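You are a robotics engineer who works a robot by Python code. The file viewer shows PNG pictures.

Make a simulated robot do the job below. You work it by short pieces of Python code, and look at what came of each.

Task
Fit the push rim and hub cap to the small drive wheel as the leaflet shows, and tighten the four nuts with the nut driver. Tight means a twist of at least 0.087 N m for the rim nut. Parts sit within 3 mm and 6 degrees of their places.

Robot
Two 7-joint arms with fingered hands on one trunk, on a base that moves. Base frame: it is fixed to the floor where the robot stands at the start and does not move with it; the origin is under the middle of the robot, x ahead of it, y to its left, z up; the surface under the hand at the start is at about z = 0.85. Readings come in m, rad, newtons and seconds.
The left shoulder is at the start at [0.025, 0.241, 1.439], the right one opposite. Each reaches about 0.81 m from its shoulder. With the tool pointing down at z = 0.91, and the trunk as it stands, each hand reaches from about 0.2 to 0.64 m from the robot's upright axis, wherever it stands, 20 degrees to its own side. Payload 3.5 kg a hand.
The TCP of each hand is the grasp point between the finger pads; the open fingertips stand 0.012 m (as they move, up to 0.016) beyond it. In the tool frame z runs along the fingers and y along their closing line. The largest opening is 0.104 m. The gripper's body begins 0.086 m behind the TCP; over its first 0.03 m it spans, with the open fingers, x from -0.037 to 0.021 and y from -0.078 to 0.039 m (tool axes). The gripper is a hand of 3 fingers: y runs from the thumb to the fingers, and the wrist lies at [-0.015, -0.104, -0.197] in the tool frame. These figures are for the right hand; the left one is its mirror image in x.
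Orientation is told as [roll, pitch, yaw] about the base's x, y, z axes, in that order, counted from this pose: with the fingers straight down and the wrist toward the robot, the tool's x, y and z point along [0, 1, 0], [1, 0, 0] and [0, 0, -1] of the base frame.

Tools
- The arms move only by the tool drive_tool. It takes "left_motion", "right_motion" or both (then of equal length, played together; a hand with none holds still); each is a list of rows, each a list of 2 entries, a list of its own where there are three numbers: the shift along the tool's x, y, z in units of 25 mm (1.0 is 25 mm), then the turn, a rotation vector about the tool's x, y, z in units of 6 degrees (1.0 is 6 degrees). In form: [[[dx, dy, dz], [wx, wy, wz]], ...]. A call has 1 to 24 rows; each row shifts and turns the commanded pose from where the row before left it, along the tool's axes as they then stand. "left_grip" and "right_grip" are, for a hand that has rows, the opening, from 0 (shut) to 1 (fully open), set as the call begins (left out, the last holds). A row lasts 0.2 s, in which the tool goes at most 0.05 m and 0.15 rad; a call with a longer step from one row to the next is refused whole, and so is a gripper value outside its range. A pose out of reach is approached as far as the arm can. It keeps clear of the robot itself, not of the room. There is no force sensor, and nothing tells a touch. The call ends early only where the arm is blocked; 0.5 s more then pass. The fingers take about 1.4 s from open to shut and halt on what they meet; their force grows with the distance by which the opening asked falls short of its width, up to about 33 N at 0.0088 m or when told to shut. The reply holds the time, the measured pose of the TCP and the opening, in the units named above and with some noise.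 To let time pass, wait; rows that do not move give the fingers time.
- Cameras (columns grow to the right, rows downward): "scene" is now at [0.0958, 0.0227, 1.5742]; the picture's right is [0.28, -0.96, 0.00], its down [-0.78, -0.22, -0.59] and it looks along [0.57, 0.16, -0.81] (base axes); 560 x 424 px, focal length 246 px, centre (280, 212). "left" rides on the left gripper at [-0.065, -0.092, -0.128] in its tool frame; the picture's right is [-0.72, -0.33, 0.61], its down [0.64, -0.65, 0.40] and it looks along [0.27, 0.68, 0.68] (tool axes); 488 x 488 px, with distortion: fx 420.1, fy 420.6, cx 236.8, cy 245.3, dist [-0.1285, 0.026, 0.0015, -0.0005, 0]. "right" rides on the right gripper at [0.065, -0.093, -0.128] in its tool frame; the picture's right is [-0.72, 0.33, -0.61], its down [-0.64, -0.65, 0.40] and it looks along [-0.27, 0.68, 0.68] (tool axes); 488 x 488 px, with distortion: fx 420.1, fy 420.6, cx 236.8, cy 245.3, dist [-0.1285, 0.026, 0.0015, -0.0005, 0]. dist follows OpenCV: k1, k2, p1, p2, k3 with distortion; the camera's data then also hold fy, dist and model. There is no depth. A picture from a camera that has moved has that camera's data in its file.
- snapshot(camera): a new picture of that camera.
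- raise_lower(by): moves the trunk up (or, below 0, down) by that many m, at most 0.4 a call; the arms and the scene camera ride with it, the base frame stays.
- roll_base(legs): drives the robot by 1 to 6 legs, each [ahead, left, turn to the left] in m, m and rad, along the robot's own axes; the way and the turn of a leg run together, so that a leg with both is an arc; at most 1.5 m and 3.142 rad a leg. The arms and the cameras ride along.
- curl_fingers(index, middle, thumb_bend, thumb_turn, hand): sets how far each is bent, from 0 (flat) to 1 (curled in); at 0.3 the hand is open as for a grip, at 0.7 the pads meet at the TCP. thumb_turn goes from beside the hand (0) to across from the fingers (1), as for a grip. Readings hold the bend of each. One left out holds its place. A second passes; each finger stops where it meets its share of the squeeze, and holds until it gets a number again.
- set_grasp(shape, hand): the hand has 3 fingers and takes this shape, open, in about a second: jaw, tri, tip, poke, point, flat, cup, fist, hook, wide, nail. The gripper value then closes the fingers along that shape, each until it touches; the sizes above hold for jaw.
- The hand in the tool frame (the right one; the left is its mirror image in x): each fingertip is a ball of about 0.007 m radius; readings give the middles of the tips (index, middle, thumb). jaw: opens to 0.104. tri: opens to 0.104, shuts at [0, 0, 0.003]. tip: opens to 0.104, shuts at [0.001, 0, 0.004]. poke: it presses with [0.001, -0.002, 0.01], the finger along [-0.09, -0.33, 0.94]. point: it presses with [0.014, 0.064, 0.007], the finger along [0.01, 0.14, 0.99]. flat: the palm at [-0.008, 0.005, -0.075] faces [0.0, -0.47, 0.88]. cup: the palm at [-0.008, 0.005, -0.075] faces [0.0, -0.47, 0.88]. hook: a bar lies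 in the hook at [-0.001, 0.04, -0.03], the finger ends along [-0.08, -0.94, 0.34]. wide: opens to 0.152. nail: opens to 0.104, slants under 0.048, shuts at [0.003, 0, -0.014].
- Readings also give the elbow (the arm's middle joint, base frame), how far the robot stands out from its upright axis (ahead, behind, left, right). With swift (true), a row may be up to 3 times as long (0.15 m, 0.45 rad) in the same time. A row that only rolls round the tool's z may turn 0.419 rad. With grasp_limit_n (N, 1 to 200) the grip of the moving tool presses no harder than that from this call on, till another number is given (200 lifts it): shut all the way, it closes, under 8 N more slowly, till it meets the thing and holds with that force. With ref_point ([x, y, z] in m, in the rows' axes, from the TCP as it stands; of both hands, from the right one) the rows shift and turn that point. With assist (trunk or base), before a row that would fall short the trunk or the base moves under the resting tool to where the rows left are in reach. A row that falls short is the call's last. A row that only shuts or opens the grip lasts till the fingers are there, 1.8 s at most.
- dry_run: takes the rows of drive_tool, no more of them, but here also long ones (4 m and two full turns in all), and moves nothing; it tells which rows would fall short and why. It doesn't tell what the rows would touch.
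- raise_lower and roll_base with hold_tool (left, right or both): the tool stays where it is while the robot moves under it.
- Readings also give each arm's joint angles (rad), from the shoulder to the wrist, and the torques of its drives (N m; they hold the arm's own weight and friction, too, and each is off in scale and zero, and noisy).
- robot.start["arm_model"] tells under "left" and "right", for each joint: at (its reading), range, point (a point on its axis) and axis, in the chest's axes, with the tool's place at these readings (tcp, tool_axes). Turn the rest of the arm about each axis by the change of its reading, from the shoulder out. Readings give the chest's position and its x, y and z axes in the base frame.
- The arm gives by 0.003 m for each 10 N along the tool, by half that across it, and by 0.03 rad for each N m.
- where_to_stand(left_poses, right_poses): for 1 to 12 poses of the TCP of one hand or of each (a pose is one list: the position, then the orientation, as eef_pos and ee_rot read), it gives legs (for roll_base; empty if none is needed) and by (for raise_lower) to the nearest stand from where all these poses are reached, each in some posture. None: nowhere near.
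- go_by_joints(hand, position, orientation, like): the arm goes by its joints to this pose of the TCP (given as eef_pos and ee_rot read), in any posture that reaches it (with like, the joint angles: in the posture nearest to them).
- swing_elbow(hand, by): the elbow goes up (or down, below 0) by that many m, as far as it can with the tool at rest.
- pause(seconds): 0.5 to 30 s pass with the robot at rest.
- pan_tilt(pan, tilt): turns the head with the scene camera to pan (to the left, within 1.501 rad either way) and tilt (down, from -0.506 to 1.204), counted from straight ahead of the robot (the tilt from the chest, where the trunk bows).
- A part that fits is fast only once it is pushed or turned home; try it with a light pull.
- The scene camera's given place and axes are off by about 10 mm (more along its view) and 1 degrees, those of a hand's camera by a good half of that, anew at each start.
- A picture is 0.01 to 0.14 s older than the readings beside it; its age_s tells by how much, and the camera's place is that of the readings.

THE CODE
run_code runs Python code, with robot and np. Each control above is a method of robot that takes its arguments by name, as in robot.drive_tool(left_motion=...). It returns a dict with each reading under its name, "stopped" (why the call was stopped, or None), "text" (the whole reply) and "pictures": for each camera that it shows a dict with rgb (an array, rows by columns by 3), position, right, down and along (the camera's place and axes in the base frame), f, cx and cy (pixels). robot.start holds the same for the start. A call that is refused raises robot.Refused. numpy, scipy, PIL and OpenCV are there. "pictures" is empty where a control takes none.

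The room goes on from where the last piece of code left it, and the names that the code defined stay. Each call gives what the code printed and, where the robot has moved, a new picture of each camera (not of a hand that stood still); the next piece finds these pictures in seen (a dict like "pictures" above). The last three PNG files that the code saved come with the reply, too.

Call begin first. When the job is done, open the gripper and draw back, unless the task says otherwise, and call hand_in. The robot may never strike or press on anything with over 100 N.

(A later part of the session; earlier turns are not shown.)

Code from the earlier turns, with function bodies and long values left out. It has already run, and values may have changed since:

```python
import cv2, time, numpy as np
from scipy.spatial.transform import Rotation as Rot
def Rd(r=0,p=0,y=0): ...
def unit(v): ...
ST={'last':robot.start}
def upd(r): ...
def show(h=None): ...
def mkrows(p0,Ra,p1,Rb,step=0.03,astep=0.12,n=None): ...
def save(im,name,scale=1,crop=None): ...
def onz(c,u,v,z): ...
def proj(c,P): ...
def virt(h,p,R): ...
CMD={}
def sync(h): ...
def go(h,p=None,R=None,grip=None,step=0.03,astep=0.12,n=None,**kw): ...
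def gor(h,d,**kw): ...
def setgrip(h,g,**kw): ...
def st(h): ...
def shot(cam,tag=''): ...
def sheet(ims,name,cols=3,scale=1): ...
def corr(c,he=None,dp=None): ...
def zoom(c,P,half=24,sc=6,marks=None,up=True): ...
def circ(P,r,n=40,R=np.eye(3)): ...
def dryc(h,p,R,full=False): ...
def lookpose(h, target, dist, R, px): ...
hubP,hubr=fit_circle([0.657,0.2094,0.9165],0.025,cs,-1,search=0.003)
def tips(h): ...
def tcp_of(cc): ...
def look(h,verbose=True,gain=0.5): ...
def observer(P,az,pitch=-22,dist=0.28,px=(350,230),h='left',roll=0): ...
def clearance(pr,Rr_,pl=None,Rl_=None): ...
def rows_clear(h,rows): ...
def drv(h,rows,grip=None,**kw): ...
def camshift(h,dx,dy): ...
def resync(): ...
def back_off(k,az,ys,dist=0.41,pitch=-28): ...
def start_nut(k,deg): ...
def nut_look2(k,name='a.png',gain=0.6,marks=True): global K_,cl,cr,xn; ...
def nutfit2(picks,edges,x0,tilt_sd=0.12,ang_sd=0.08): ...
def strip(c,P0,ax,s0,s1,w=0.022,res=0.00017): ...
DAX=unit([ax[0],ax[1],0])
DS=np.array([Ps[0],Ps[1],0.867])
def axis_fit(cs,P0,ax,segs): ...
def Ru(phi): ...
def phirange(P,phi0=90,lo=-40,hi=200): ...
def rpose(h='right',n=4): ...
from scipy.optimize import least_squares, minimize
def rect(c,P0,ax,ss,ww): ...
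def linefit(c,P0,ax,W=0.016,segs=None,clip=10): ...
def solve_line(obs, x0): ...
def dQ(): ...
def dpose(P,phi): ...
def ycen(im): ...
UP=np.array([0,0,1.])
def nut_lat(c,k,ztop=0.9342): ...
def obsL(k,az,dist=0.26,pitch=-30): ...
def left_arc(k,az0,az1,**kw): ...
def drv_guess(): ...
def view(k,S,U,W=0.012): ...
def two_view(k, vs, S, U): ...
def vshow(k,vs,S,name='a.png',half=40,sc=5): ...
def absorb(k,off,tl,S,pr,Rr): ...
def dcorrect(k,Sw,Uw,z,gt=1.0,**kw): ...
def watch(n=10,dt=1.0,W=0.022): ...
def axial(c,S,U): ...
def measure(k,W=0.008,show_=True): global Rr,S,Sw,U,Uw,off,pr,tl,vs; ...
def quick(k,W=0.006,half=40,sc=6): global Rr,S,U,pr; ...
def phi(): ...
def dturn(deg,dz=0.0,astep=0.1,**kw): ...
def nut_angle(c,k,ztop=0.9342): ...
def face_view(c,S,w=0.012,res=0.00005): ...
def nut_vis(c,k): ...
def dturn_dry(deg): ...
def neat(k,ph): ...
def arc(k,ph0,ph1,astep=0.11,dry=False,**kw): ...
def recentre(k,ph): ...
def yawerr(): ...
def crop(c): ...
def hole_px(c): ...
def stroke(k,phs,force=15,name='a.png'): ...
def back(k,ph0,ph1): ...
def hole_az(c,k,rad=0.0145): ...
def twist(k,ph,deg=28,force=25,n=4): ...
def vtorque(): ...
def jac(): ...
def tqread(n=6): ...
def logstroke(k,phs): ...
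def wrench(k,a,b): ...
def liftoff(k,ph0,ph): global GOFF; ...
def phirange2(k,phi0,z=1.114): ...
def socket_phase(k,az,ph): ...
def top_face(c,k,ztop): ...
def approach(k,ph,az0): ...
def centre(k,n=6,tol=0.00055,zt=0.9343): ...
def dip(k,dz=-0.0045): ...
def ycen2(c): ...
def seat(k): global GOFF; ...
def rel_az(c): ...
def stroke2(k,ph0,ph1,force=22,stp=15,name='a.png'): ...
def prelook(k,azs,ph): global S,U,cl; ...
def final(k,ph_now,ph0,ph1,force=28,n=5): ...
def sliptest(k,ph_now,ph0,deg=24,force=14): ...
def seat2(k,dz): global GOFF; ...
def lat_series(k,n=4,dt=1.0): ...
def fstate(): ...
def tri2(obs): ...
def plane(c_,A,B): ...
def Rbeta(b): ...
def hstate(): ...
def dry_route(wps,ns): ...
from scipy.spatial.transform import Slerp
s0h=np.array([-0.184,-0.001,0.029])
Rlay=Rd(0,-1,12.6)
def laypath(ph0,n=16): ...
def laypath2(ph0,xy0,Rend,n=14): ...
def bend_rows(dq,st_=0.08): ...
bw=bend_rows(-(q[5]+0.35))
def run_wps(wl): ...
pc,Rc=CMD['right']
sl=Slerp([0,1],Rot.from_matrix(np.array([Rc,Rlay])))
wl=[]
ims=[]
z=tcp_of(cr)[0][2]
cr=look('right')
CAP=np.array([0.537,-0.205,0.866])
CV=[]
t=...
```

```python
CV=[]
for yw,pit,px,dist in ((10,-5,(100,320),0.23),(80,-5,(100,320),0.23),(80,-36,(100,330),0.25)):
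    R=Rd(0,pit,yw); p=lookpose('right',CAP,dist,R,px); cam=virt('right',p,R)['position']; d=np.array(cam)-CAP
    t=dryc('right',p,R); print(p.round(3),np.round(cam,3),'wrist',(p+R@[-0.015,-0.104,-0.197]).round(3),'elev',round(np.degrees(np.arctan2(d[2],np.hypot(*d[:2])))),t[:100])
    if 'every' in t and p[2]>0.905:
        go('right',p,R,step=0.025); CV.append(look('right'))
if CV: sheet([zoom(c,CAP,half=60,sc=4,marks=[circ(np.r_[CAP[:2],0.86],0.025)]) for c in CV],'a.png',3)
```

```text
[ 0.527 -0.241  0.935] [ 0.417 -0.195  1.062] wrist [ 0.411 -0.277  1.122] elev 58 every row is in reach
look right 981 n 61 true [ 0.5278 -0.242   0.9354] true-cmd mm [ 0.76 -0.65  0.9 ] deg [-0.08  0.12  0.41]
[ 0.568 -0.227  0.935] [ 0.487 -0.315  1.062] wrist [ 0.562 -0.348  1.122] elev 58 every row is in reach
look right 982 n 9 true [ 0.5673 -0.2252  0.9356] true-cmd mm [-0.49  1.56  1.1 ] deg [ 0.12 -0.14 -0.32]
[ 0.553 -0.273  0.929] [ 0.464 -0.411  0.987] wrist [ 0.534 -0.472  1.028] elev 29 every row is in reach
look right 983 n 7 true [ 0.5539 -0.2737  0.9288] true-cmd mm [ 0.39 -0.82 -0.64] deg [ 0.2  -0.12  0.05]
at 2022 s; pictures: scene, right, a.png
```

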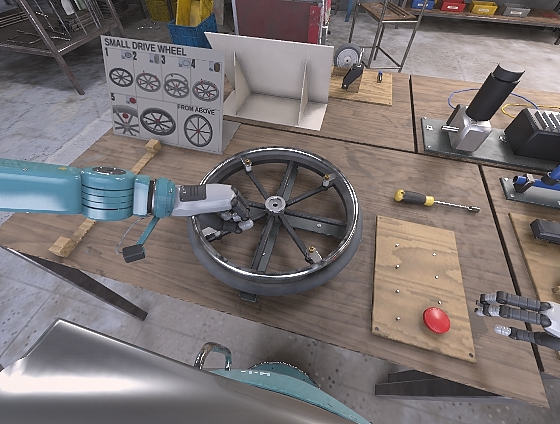

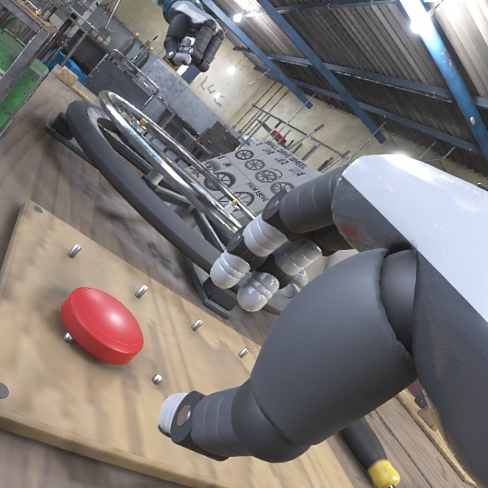

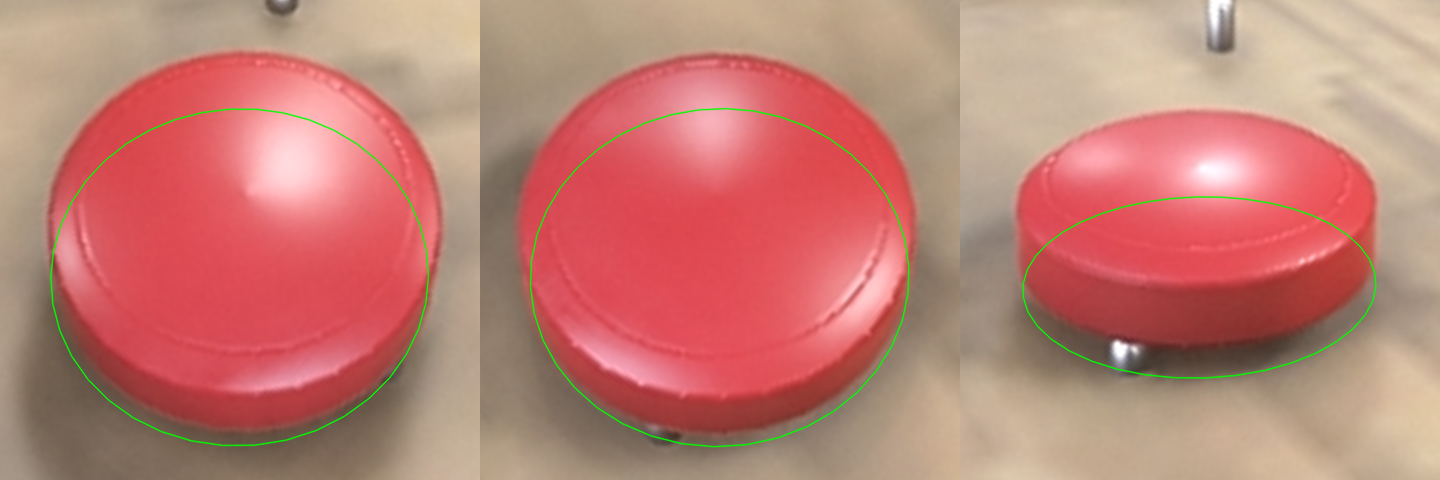

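```python
def red_hull(c,P,half=75):
    uv=proj(c,P)[0]; x0,y0=int(uv[0])-half,int(uv[1])-half; x0=max(x0,0); y0=max(y0,0); im=c['rgb'][y0:y0+2*half,x0:x0+2*half].astype(np.float32)
    im=cv2.resize(im,None,fx=4,fy=4,interpolation=cv2.INTER_CUBIC); red=(im[...,0]-im[...,1])/(im[...,0]+im[...,1]+20)
    m=cv2.morphologyEx((red>0.24).astype(np.uint8),cv2.MORPH_OPEN,np.ones((5,5),np.uint8)); n,lab,stt,cen=cv2.connectedComponentsWithStats(m); j=1+stt[1:,4].argmax()
    h=cv2.convexHull(np.argwhere(lab==j)[:,::-1].astype(np.int32))[:,0].astype(float); return (h+0.5)/4-0.5+[x0,y0]
TH=np.linspace(0,2*np.pi,90,endpoint=False); DIRS=np.c_[np.cos(TH[::3]),np.sin(TH[::3])]
def cap_pts(P,r,h,dome,ax=UP):
    e1=unit(np.cross(ax,[0.3,0.9,0.1])); e2=np.cross(ax,e1); ring=np.cos(TH)[:,None]*e1+np.sin(TH)[:,None]*e2
    return np.vstack([P+ring*r,P+ring*r+ax*h]+[P+ring*r*f+ax*(h+dome*(1-f*f)) for f in (0.85,0.7,0.5,0.25)])
def supp(pts): return (pts@DIRS.T).max(0)
H=[supp(red_hull(c,CAP)) for c in CV]
def res(x): return np.concatenate([supp(proj(c,cap_pts(x[:3],x[3],x[4],x[5])))-h for c,h in zip(CV,H)])
s=least_squares(res,[0.537,-0.205,0.865,0.025,0.009,0.003],x_scale=1e-3,loss='soft_l1',f_scale=0.5); print(s.x.round(5),np.abs(s.fun).mean())
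CAPX=s.x.copy()
sheet([zoom(c,CAP,half=60,sc=4,marks=[circ(CAPX[:3],CAPX[3]),circ(CAPX[:3]+[0,0,CAPX[4]],CAPX[3])]) for c in CV],'a.png',3)
pin=onz(CV[2],67,340,0.861); print('pin',pin,np.linalg.norm(pin[:2]-CAPX[:2]),np.degrees(np.arctan2(*(pin[:2]-CAPX[:2])[::-1])))
for q in [(73,254),(139,294),(156,381),(195,328)]: w=onz(CV[2],*q,0.86); print(w.round(3),round(np.linalg.norm(w[:2]-CAPX[:2]),3),round(np.degrees(np.arctan2(*(w[:2]-CAPX[:2])[::-1]))))
pl,Rl=observer(hubP,-50,pitch=-25,dist=0.24,px=(370,300)); print(pl); go('left',pl,Rl); cl=look('left')
save(zoom(cl,hubP,half=64,sc=7,marks=[circ(hubP,0.026),circ(hubP,0.018)]),'b.png')
```

```text
[ 0.5364 -0.2056  0.8647  0.0248  0.0095  0.003 ] 0.2032751603006137
pin [ 0.521  -0.2243  0.861 ] 0.02415609459208442 -129.46615506507575
[ 0.511 -0.128  0.86 ] 0.082 108
[ 0.571 -0.12   0.86 ] 0.093 68
[ 0.582 -0.214  0.86 ] 0.046 -11
[ 0.632 -0.114  0.86 ] 0.133 44
[0.6543 0.2751 0.9801]
look left 984 n 9 true [0.6545 0.273  0.9808] true-cmd mm [ 0.18 -2.16  0.71] deg [-0.15 -0.14 -0.07]
at 2024 s; pictures: scene, left, a.png, b.png
```

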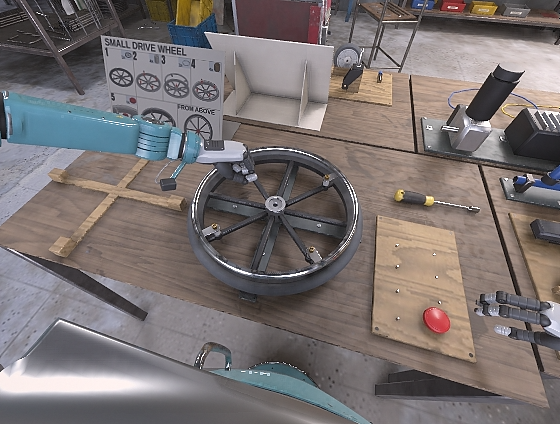

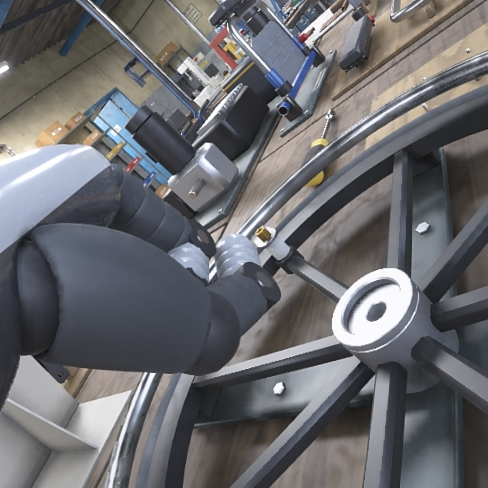

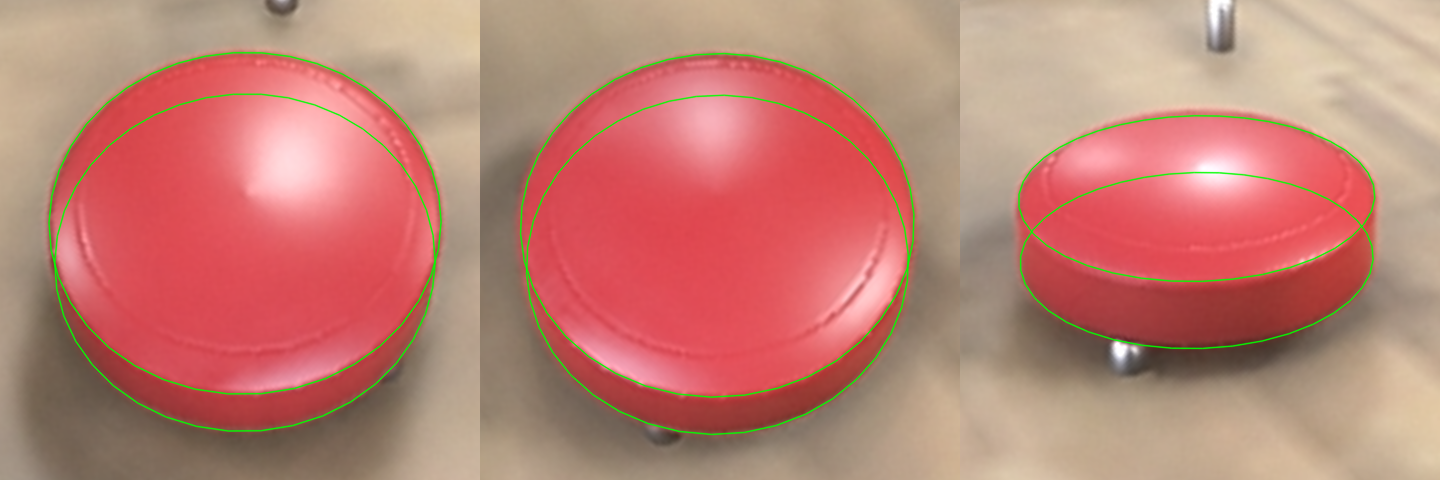

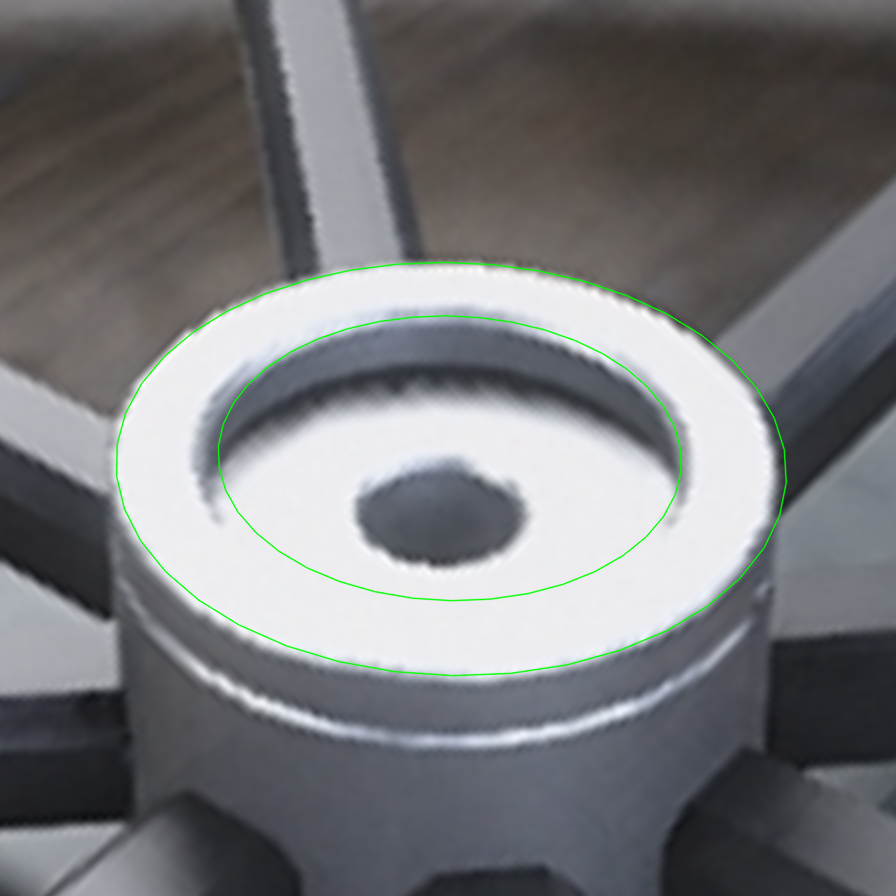

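```python
Rc_=Rd(0,0,25); pc_=np.r_[CAPX[:2],0.8735]-Rc_@[0,-0.0007,0]
go('right',np.array([0.55,-0.24,0.96]),Rd(0,-10,50),grip=0.66,grasp_limit_n=10)
go('right',pc_+[0,0,0.035],Rc_,step=0.02); cr=look('right')
go('right',pc_+[0,0,0.012],Rc_,step=0.012); cr=look('right'); print(tips('right'))
def cap_fit(cs_,P0,fixz=False,mask=None):
    Hs=[]
    for c in cs_:
        Hs.append(supp(red_hull(c,P0+[0,0,0.005],half=95)))
    def res(x): return np.concatenate([supp(proj(c,cap_pts(np.r_[x[:2],P0[2] if fixz else x[2]],CAPX[3],CAPX[4],CAPX[5])))-h for c,h in zip(cs_,Hs)]+[[(x[2]-P0[2])*50]])
    s=least_squares(res,P0,x_scale=1e-3,loss='cauchy',f_scale=0.4); return s.x,np.median(np.abs(s.fun))
x,e=cap_fit([cr],CAPX[:3],fixz=True); p,R=tcp_of(cr); print('cap',x,e,'in tool frame',(R.T@(x-p)).round(4))
save(zoom(cr,CAP,half=100,sc=4,marks=[circ(np.r_[x[:2],CAPX[2]],CAPX[3]),circ(np.r_[x[:2],CAPX[2]+CAPX[4]],CAPX[3])]),'a.png')
```

```text
look right 985 n 50 true [ 0.5346 -0.2055  0.9078] true-cmd mm [-2.37 -0.16 -0.71] deg [0.19 0.13 0.02]
look right 986 n 37 true [ 0.5376 -0.207   0.8855] true-cmd mm [ 0.64 -1.66  0.01] deg [-0.25 -0.12 -0.12]
[[ 0.0089  0.0404  0.004 ]
 [-0.0085  0.0399  0.0042]
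 [ 0.0006 -0.0423  0.0027]]
cap [ 0.5362 -0.2059  0.8647] 0.17902955730551184 in tool frame [ 0.0018 -0.0009  0.0208]
at 2029 s; pictures: scene, right, a.png
```

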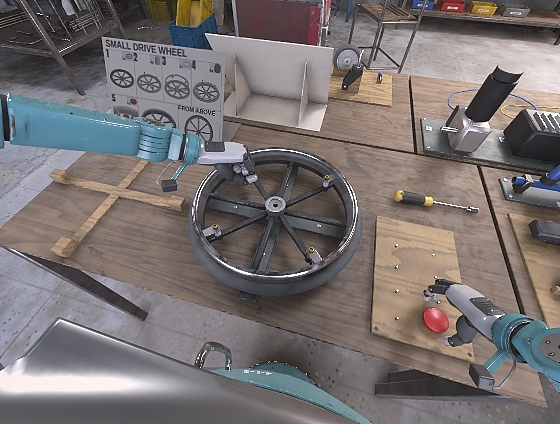

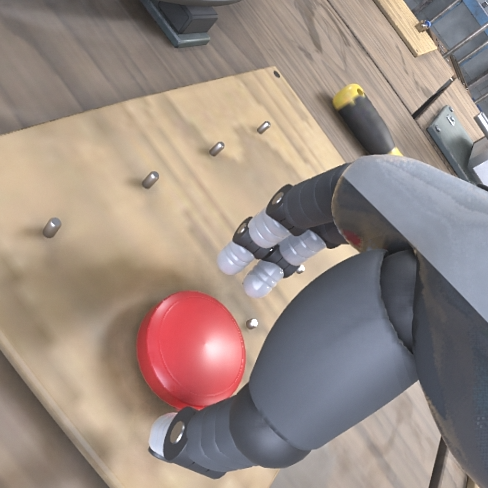

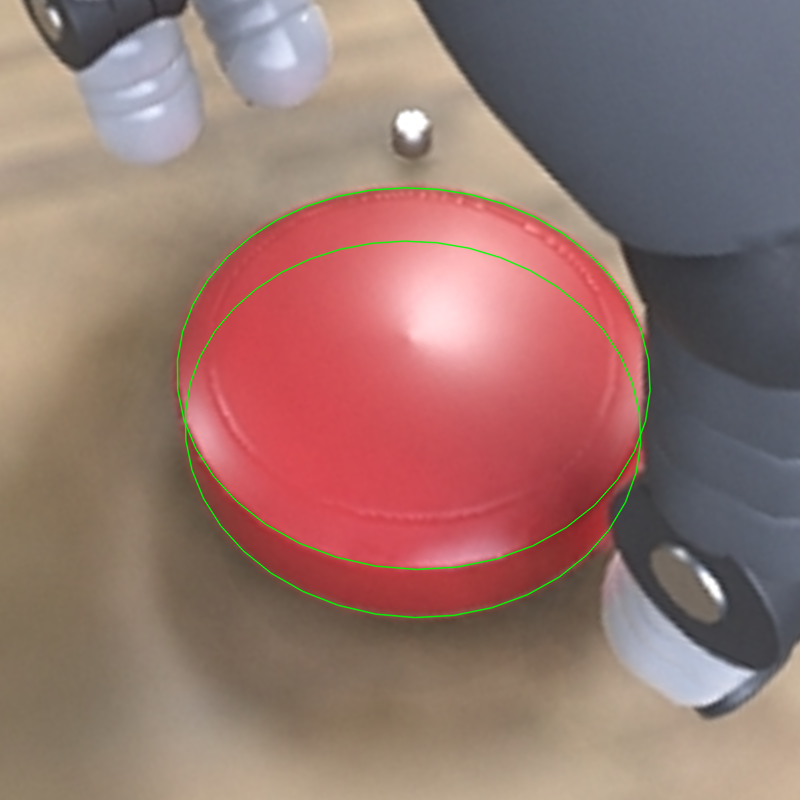

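```python
gor('right',R@np.array([0.0016,0,0])+[0,0,-0.006]); cr=look('right',gain=0)
x,e=cap_fit([cr],CAPX[:3],fixz=True); p,R=tcp_of(cr); d=R.T@(x-p); print(d.round(4))
gor('right',R@np.array([0.6*d[0],0.6*(d[1]+0.001),0])+[0,0,0.8735-p[2]],n=2); cr=look('right',gain=0)
setgrip('right',0.0,grasp_limit_n=10); upd(robot.pause(seconds=0.5)); print(ST['last']['right_finger_gap'],tips('right'))
c0=look('right',gain=0); x,e=cap_fit([c0],CAPX[:3],fixz=True); p,R=tcp_of(c0); print('cap in tool',(R.T@(x-p)).round(4),e)
gor('right',[0,0,0.02],step=0.005); c1=look('right',gain=0); print(ST['last']['right_finger_gap'],tips('right'))
sheet([c0['rgb'],c1['rgb']],'a.png',2); CAPT=R.T@(x-p)
```

```text
look right 987 n 32 true [ 0.5371 -0.2049  0.8801] true-cmd mm [ 0.46 -0.12  0.63] deg [-0.17  0.   -0.01]
[-0.0004 -0.0011  0.0155]
!! ['right hand out of reach, approached as far as the arm can: row 1 (row 1: joint 1, 2 at its end (1 is at the shoulder); short by 0.005 m and 0.0 rad)'] [-0.0635  0.7725  7.4309] [-0.1605 -0.0082  0.1557]
look right 988 n 32 true [ 0.5373 -0.2046  0.8802] true-cmd mm [ 0.72 -0.42 -0.06] deg [-0.04  0.01 -0.15]
0.0414 [[ 0.0098  0.0276  0.0035]
 [-0.0089  0.0277  0.0032]
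 [ 0.0002 -0.0304  0.0036]]
look right 989 n 23 true [ 0.5376 -0.2045  0.8809] true-cmd mm [ 0.95 -0.29  0.62] deg [-0.03  0.11 -0.14]
cap in tool [-0.0008 -0.0006  0.0163] 0.3155800480085702
look right 990 n 39 true [ 0.5369 -0.2045  0.9003] true-cmd mm [ 0.33 -0.25 -0.03] deg [-0.09  0.02 -0.16]
0.0171 [[ 0.0088  0.0146  0.0044]
 [-0.0089  0.0142  0.0042]
 [-0.0001 -0.0157  0.0028]]
at 2034 s; pictures: scene, right, a.png
```

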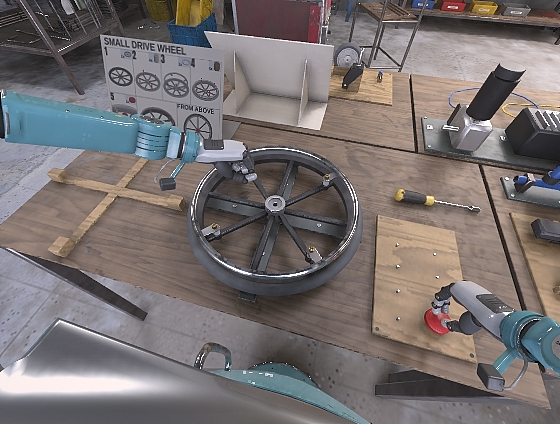

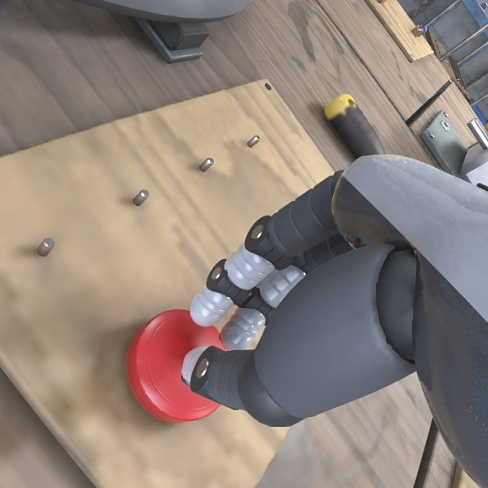

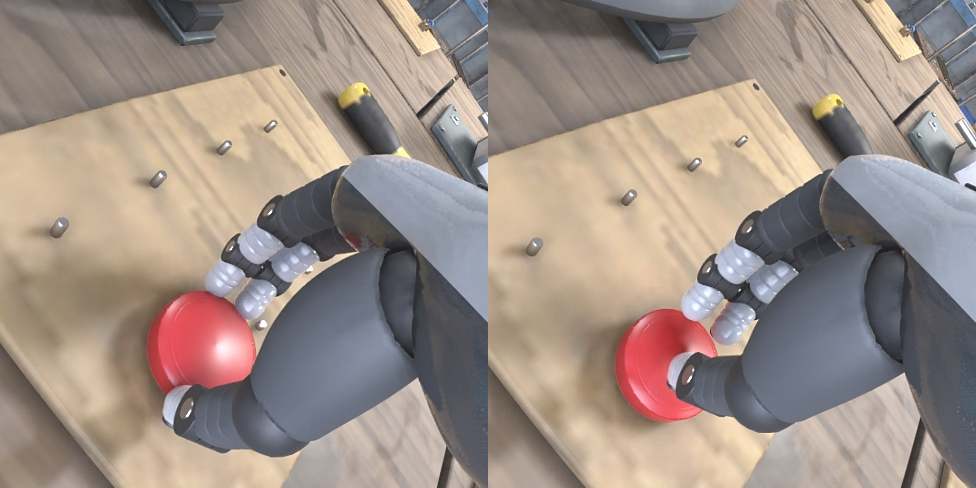

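```python
setgrip('right',0.66); gor('right',[0,0,0.03]); cr=look('right'); show(); print(ST['last']['right_elbow'])
x,e=cap_fit([cr],CAPX[:3],fixz=True); print(x,e); CAPX[:2]=x[:2]
for yw in (15,25,50,80):
    print(yw,dryc('right',np.r_[x[:2],0.870],Rd(0,0,yw))[:330])
```

```text
look right 991 n 72 true [ 0.5382 -0.207   0.9313] true-cmd mm [ 1.62 -2.82  1.02] deg [-0.05 -0.05 -0.13]
left p [0.6552 0.2725 0.9804] rpy [  0.2 -25.2 -55.2] gap 0.0 q [1.679, 0.986, -2.192, 1.63, 0.154, 0.382, 1.175] t 2036.7
right p [ 0.538  -0.2068  0.931 ] rpy [-0.3  0.2 25. ] gap 0.0673 q [-0.941, 2.327, 0.068, 2.423, -0.155, -0.764, 2.166] t 2036.7
[0.4614, -0.4109, 1.3638]
[ 0.5357 -0.2074  0.8647] 0.1180230101637676
15 right hand would fall short: row 13, 15, 16 (row 13: joint 1, 2 at its end (1 is at the shoulder); short by 0.004 m and 0.017 rad; another posture of the arm reaches the last pose; with assist the robot looks for a place from which the rows are in reach)
25 right hand would fall short: row 15, 16 (row 15: joint 1, 2 at its end (1 is at the shoulder); short by 0.005 m and 0.0 rad; another posture of the arm reaches the last pose; with assist the robot looks for a place from which the rows are in reach)
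50 every row is in reach
80 every row is in reach
at 2037 s; pictures: scene, right
```

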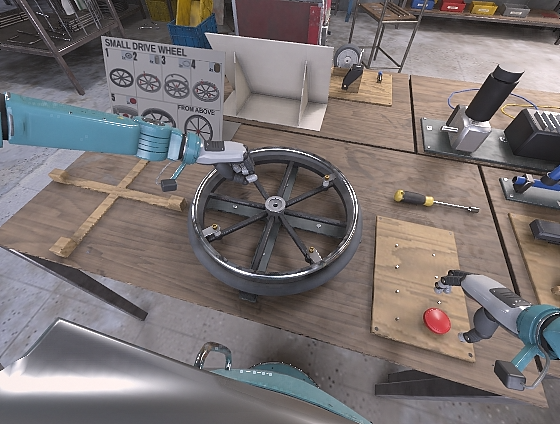

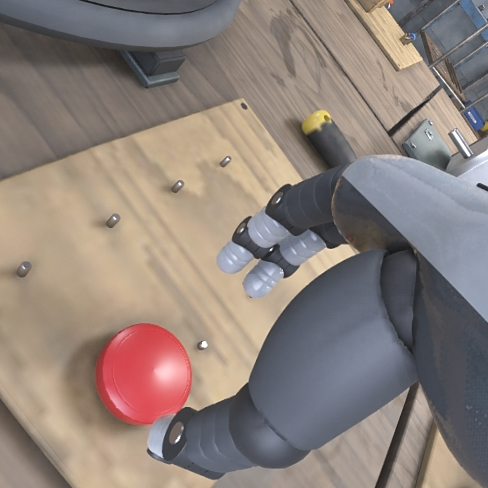

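```python
go('right',np.array([0.60,-0.2,1.07]),Rd(0,0,25),step=0.03)
r=upd(robot.go_by_joints(hand='right',position=[0.60,-0.18,1.07],orientation=[0,0,float(np.radians(25))],like=[1.515,1.016,-1.55,2.353,0.887,-1.237,1.122])); print(r['stopped'])
sync('right'); show(); print(r['right_elbow'])
print(dryc('right',np.r_[CAPX[:2],0.868],Rd(0,0,25))[:300])
print(dry_route([(np.r_[CAPX[:2],0.87],Rd(0,0,25)),(np.r_[CAPX[:2],1.0],Rd(0,0,25)),(hubP+[0,0,0.08],Rd(0,0,25)),(hubP+[0,0,-0.005],Rd(0,0,25))],[6,4,9,5]))
```

```text
None
left p [0.6554 0.2729 0.9809] rpy [  0.3 -25.2 -55.2] gap 0.0 q [1.707, 0.993, -2.206, 1.644, 0.147, 0.379, 1.19] t 2042.5
right p [ 0.5999 -0.1795  1.0679] rpy [ 0.2 -0.2 25. ] gap 0.0673 q [1.548, 1.312, -1.499, 2.395, 1.058, -1.115, 0.871] t 2042.5
[0.3817, -0.485, 1.2663]
every row is in reach
right hand would fall short: row 10 (row 10: joint 4 at its end (1 is at the shoulder); short by 0.027 m and 0.0 rad; another posture of the arm reaches the last pose; with assist the robot looks for a place from which the rows are in reach)
at 2042 s; pictures: scene, right
```

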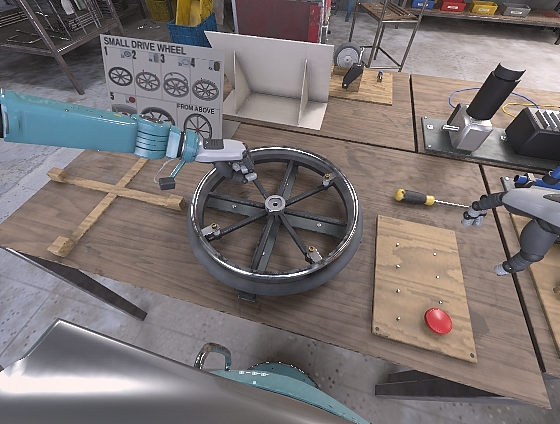

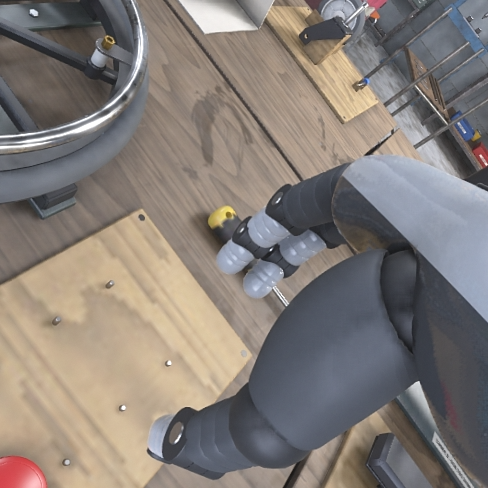

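```python
pc_=np.r_[CAPX[:2],0.8735]-Rc_@[0,-0.0009,0]
go('right',np.array([0.57,-0.195,0.98]),Rc_); go('right',pc_+[0,0,0.03],Rc_,step=0.02); cr=look('right')
go('right',pc_+[0,0,0.010],Rc_,step=0.01); cr=look('right',gain=0)
x,e=cap_fit([cr],CAPX[:3],fixz=True); p,R=tcp_of(cr); d=R.T@(x-p); print(d.round(4),e)
gor('right',R@np.array([0.8*d[0],0.8*(d[1]+0.001),0])+[0,0,0.8735-p[2]],n=3); cr=look('right',gain=0)
x,e=cap_fit([cr],CAPX[:3],fixz=True); p,R=tcp_of(cr); d=R.T@(x-p); print(d.round(4),e)
if abs(p[2]-0.8735)<0.0013 and abs(d[0])<0.002:
    setgrip('right',0.0,grasp_limit_n=10); upd(robot.pause(seconds=0.5)); print(ST['last']['right_finger_gap'],tips('right'))
    c0=look('right',gain=0); x,e=cap_fit([c0],CAPX[:3],fixz=True); p,R=tcp_of(c0); CAPT=R.T@(x-p); print('cap in tool',CAPT.round(4),e)
    gor('right',[0,0,0.015],step=0.005); c1=look('right',gain=0); print(ST['last']['right_finger_gap'],tips('right'))
    sheet([c0['rgb'],c1['rgb']],'a.png',2)
```

```text
note: pose error right [ 0.4 -3.4  3.8] [-0.1072 -0.1766  0.0954]
look right 992 n 40 true [ 0.5377 -0.2082  0.905 ] true-cmd mm [ 1.17 -1.14  1.47] deg [-0.1  -0.24  0.08]
look right 993 n 42 true [ 0.5362 -0.208   0.8849] true-cmd mm [-0.36 -0.97  1.39] deg [-0.33  0.31  0.07]
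[ 0.0006 -0.0001  0.0202] 0.1933027769655249
look right 994 n 22 true [ 0.5358 -0.2074  0.8734] true-cmd mm [-1.27 -1.04  1.31] deg [-0.4   0.27  0.02]
[-0.0002 -0.0001  0.0087] 0.38515698496246387
0.0436 [[ 0.0088  0.0275  0.0042]
 [-0.0094  0.028   0.0034]
 [ 0.0004 -0.0299  0.0029]]
look right 995 n 27 true [ 0.5354 -0.2074  0.8737] true-cmd mm [-1.62 -1.08  1.63] deg [-0.37  0.28  0.  ]
cap in tool [-0.001   0.0003  0.0091] 0.6260567017593601
look right 996 n 35 true [ 0.536  -0.2078  0.8888] true-cmd mm [-1.03 -1.48  1.75] deg [-0.36  0.28  0.02]
0.0436 [[ 0.0088  0.0275  0.0042]
 [-0.0094  0.028   0.0034]
 [ 0.0004 -0.0299  0.0029]]
at 2051 s; pictures: scene, right, a.png
```

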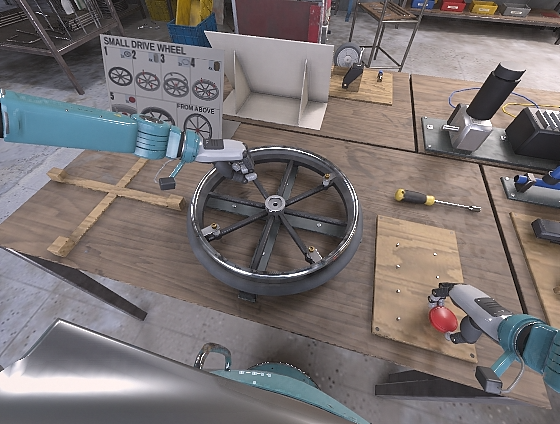

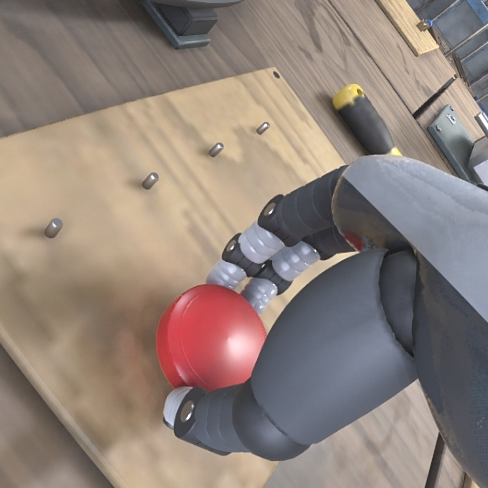

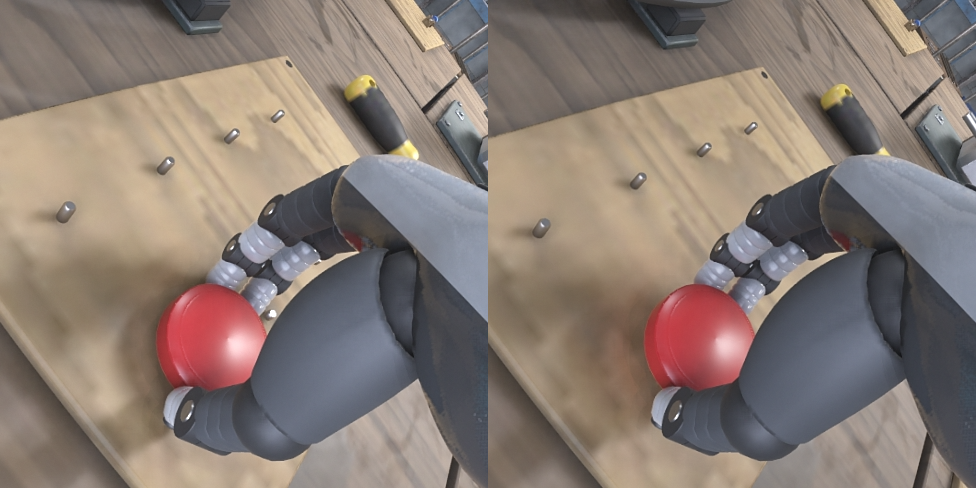

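```python
ph_=hubP-Rc_@CAPT; print(ph_)
for az in (-45,-70,-95):
    pl,Rl=observer(hubP+[0,0,0.005],az,pitch=-34,dist=0.30,px=(370,300)); d=np.array(virt('left',pl,Rl)['position'])-hubP
    print(az,pl.round(3),round(np.degrees(np.arctan2(d[2],np.hypot(*d[:2])))),[round(float(clearance(ph_+[0,0,z],Rc_,pl,Rl)),3) for z in (0,0.03,0.08)],dryc('left',pl,Rl)[:80])
pl,Rl=observer(hubP+[0,0,0.005],-75,pitch=-34,dist=0.30,px=(370,300)); go('left',pl+[0,0,0.01],Rl); go('left',pl,Rl); look('left')
wl=[(np.array([0.545,-0.2,0.925]),Rc_),(np.array([0.63,-0.13,0.99]),Rc_),(ph_+[0,0,0.065],Rc_),(ph_+[0,0,0.022],Rc_)]
t=dry_route(wl,[3,6,10,5]); print(t)
if 'every' in t:
    for p,R in wl: go('right',p,R,step=0.022)
    cr=look('right'); cl=look('left',gain=0); print(ST['last']['right_finger_gap'],tips('right'))
    sheet([zoom(cl,hubP+[0,0,0.015],half=60,sc=6,marks=[circ(hubP,0.026)]),zoom(cr,hubP+[0,0,0.015],half=120,sc=3,marks=[circ(hubP,0.026)])],'a.png',2)
```

```text
[0.6562 0.2103 0.9241]
-45 [0.603 0.317 1.004] 29 [0.042, 0.044, 0.053] every row is in reach
-70 [0.654 0.33  1.004] 29 [0.055, 0.053, 0.055] every row is in reach
-95 [0.705 0.32  1.004] 29 [0.055, 0.049, 0.047] left hand would fall short: row 12, 13, 14, 15, 16 (row 12: the arm is stretched
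look left 997 n 1 true [0.664  0.3297 1.0027] true-cmd mm [-0.05 -0.2  -0.98] deg [-0.12 -0.02  0.06]
every row is in reach
look right 998 n 4 true [0.6574 0.2089 0.9467] true-cmd mm [ 1.25 -1.4   0.54] deg [-0.15 -0.12  0.03]
look left 999 n 5 true [0.6642 0.3303 1.0026] true-cmd mm [ 0.08  0.54 -0.74] deg [-0.05 -0.    0.1 ]
0.0433 [[ 0.0088  0.0275  0.0042]
 [-0.0086  0.0279  0.0042]
 [ 0.0004 -0.0299  0.0029]]
at 2061 s; pictures: scene, right, left, a.png
```

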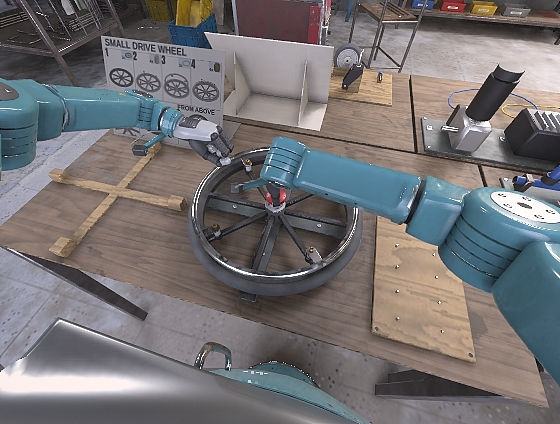

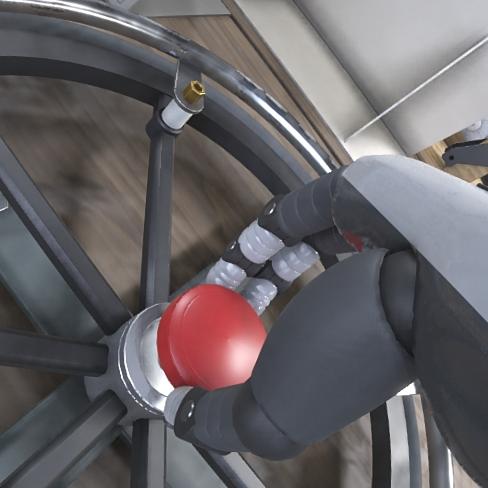

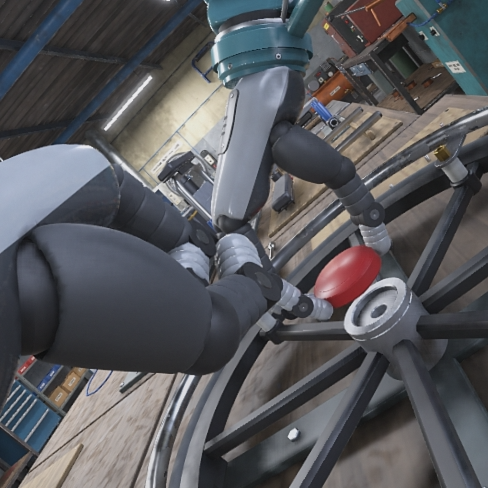

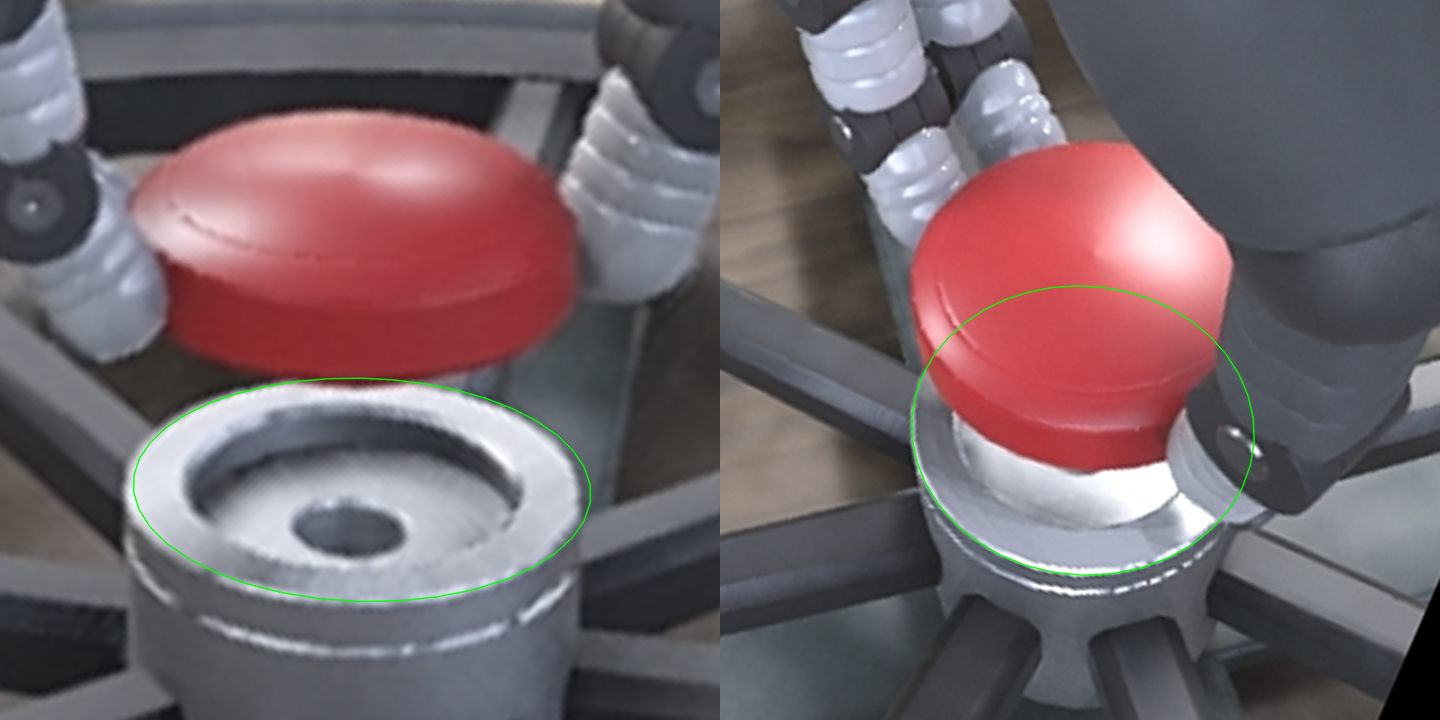

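```python
import inspect
show()
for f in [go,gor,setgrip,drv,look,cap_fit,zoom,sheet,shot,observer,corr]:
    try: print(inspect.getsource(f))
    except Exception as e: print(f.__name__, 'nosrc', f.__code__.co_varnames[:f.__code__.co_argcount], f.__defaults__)
print(ph_, CAPT, CAPX, CMD['right'])
```

```text
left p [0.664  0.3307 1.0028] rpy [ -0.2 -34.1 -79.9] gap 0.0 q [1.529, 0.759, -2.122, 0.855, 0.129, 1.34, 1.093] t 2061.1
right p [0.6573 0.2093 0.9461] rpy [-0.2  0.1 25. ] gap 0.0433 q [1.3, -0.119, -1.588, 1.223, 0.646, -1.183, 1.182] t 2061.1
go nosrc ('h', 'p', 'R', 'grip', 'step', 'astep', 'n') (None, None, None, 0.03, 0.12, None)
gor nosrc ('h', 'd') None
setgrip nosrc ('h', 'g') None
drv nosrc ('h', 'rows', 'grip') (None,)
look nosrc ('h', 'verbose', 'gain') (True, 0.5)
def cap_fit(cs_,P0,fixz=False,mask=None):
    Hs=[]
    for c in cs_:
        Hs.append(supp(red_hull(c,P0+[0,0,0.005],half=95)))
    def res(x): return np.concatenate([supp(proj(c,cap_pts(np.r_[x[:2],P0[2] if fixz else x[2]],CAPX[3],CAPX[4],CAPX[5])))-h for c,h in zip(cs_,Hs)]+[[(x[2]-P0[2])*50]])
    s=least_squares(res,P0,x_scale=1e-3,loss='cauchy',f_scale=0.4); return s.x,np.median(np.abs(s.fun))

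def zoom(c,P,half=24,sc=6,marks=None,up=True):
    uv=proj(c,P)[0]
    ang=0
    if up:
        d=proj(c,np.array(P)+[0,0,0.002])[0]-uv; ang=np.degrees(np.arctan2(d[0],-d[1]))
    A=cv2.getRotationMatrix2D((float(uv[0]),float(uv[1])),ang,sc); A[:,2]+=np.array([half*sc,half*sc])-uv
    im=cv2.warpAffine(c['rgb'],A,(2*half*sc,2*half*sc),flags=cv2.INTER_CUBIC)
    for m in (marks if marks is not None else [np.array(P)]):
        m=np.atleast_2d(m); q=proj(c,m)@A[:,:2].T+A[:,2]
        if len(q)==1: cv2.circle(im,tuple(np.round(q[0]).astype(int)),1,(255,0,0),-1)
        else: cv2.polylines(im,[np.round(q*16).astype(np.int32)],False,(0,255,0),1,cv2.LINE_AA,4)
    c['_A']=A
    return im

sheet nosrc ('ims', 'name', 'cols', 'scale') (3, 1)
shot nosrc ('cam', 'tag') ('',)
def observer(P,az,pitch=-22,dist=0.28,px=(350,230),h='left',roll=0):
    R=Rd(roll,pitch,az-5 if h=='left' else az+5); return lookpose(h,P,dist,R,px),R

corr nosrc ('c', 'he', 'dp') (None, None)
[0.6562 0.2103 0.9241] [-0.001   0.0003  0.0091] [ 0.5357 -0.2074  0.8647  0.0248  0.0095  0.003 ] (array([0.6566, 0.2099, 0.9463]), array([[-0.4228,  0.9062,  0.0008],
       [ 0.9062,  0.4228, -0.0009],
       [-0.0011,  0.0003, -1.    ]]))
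at 2061 s; pictures: none, as the robot has not moved
```

```python
p,R=CMD['right']
go('right',np.array([p[0],p[1],p[2]-0.0135]),R,step=0.005)
show()
cl=corr(shot('left')); cr=corr(shot('right'))
P0=np.array(hubP)+[0,0,0.009]
try:
    print(cap_fit([cl,cr],P0))
except Exception as e: print(e)
ims=[zoom(c,np.array(hubP)+[0,0,0.006],half=70,sc=5,marks=[circ(hubP,0.026)]) for c in (cl,cr)]
ims+= [zoom(c,np.array(hubP)+[0,0,0.006],half=70,sc=5,marks=[]) for c in (cl,cr)]
sheet(ims,'cap1',cols=2)
```

```text
left p [0.664  0.3307 1.0026] rpy [ -0.2 -34.1 -79.9] gap 0.0 q [1.529, 0.759, -2.122, 0.855, 0.129, 1.34, 1.093] t 2062.0
right p [0.657  0.2088 0.9312] rpy [-0.1  0.1 25. ] gap 0.0433 q [1.274, -0.129, -1.6, 1.192, 0.623, -1.157, 1.183] t 2062.0
(array([0.6572, 0.2081, 0.9232]), np.float64(1.063145324991865))
Traceback (most recent call last):
  File "code236", line 11, in <module>
    sheet(ims,'cap1',cols=2)
    ~~~~~^^^^^^^^^^^^^^^^^^^
ValueError: unknown file extension:
at 2062 s; pictures: scene, right
```

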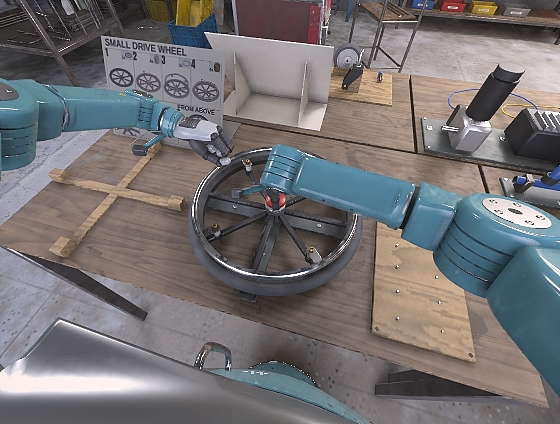

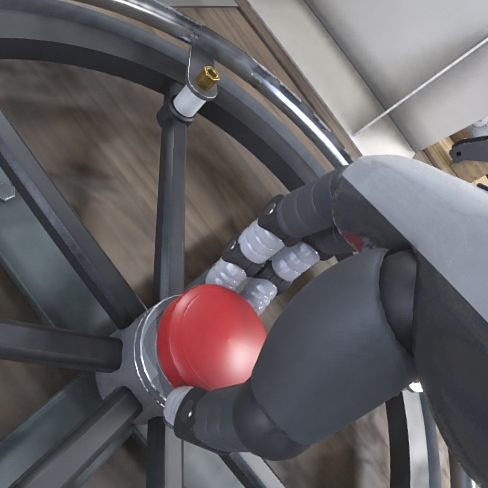

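```python
sheet(ims,'cap1.png',cols=2)
```

```text
at 2062 s; pictures: cap1.png
```

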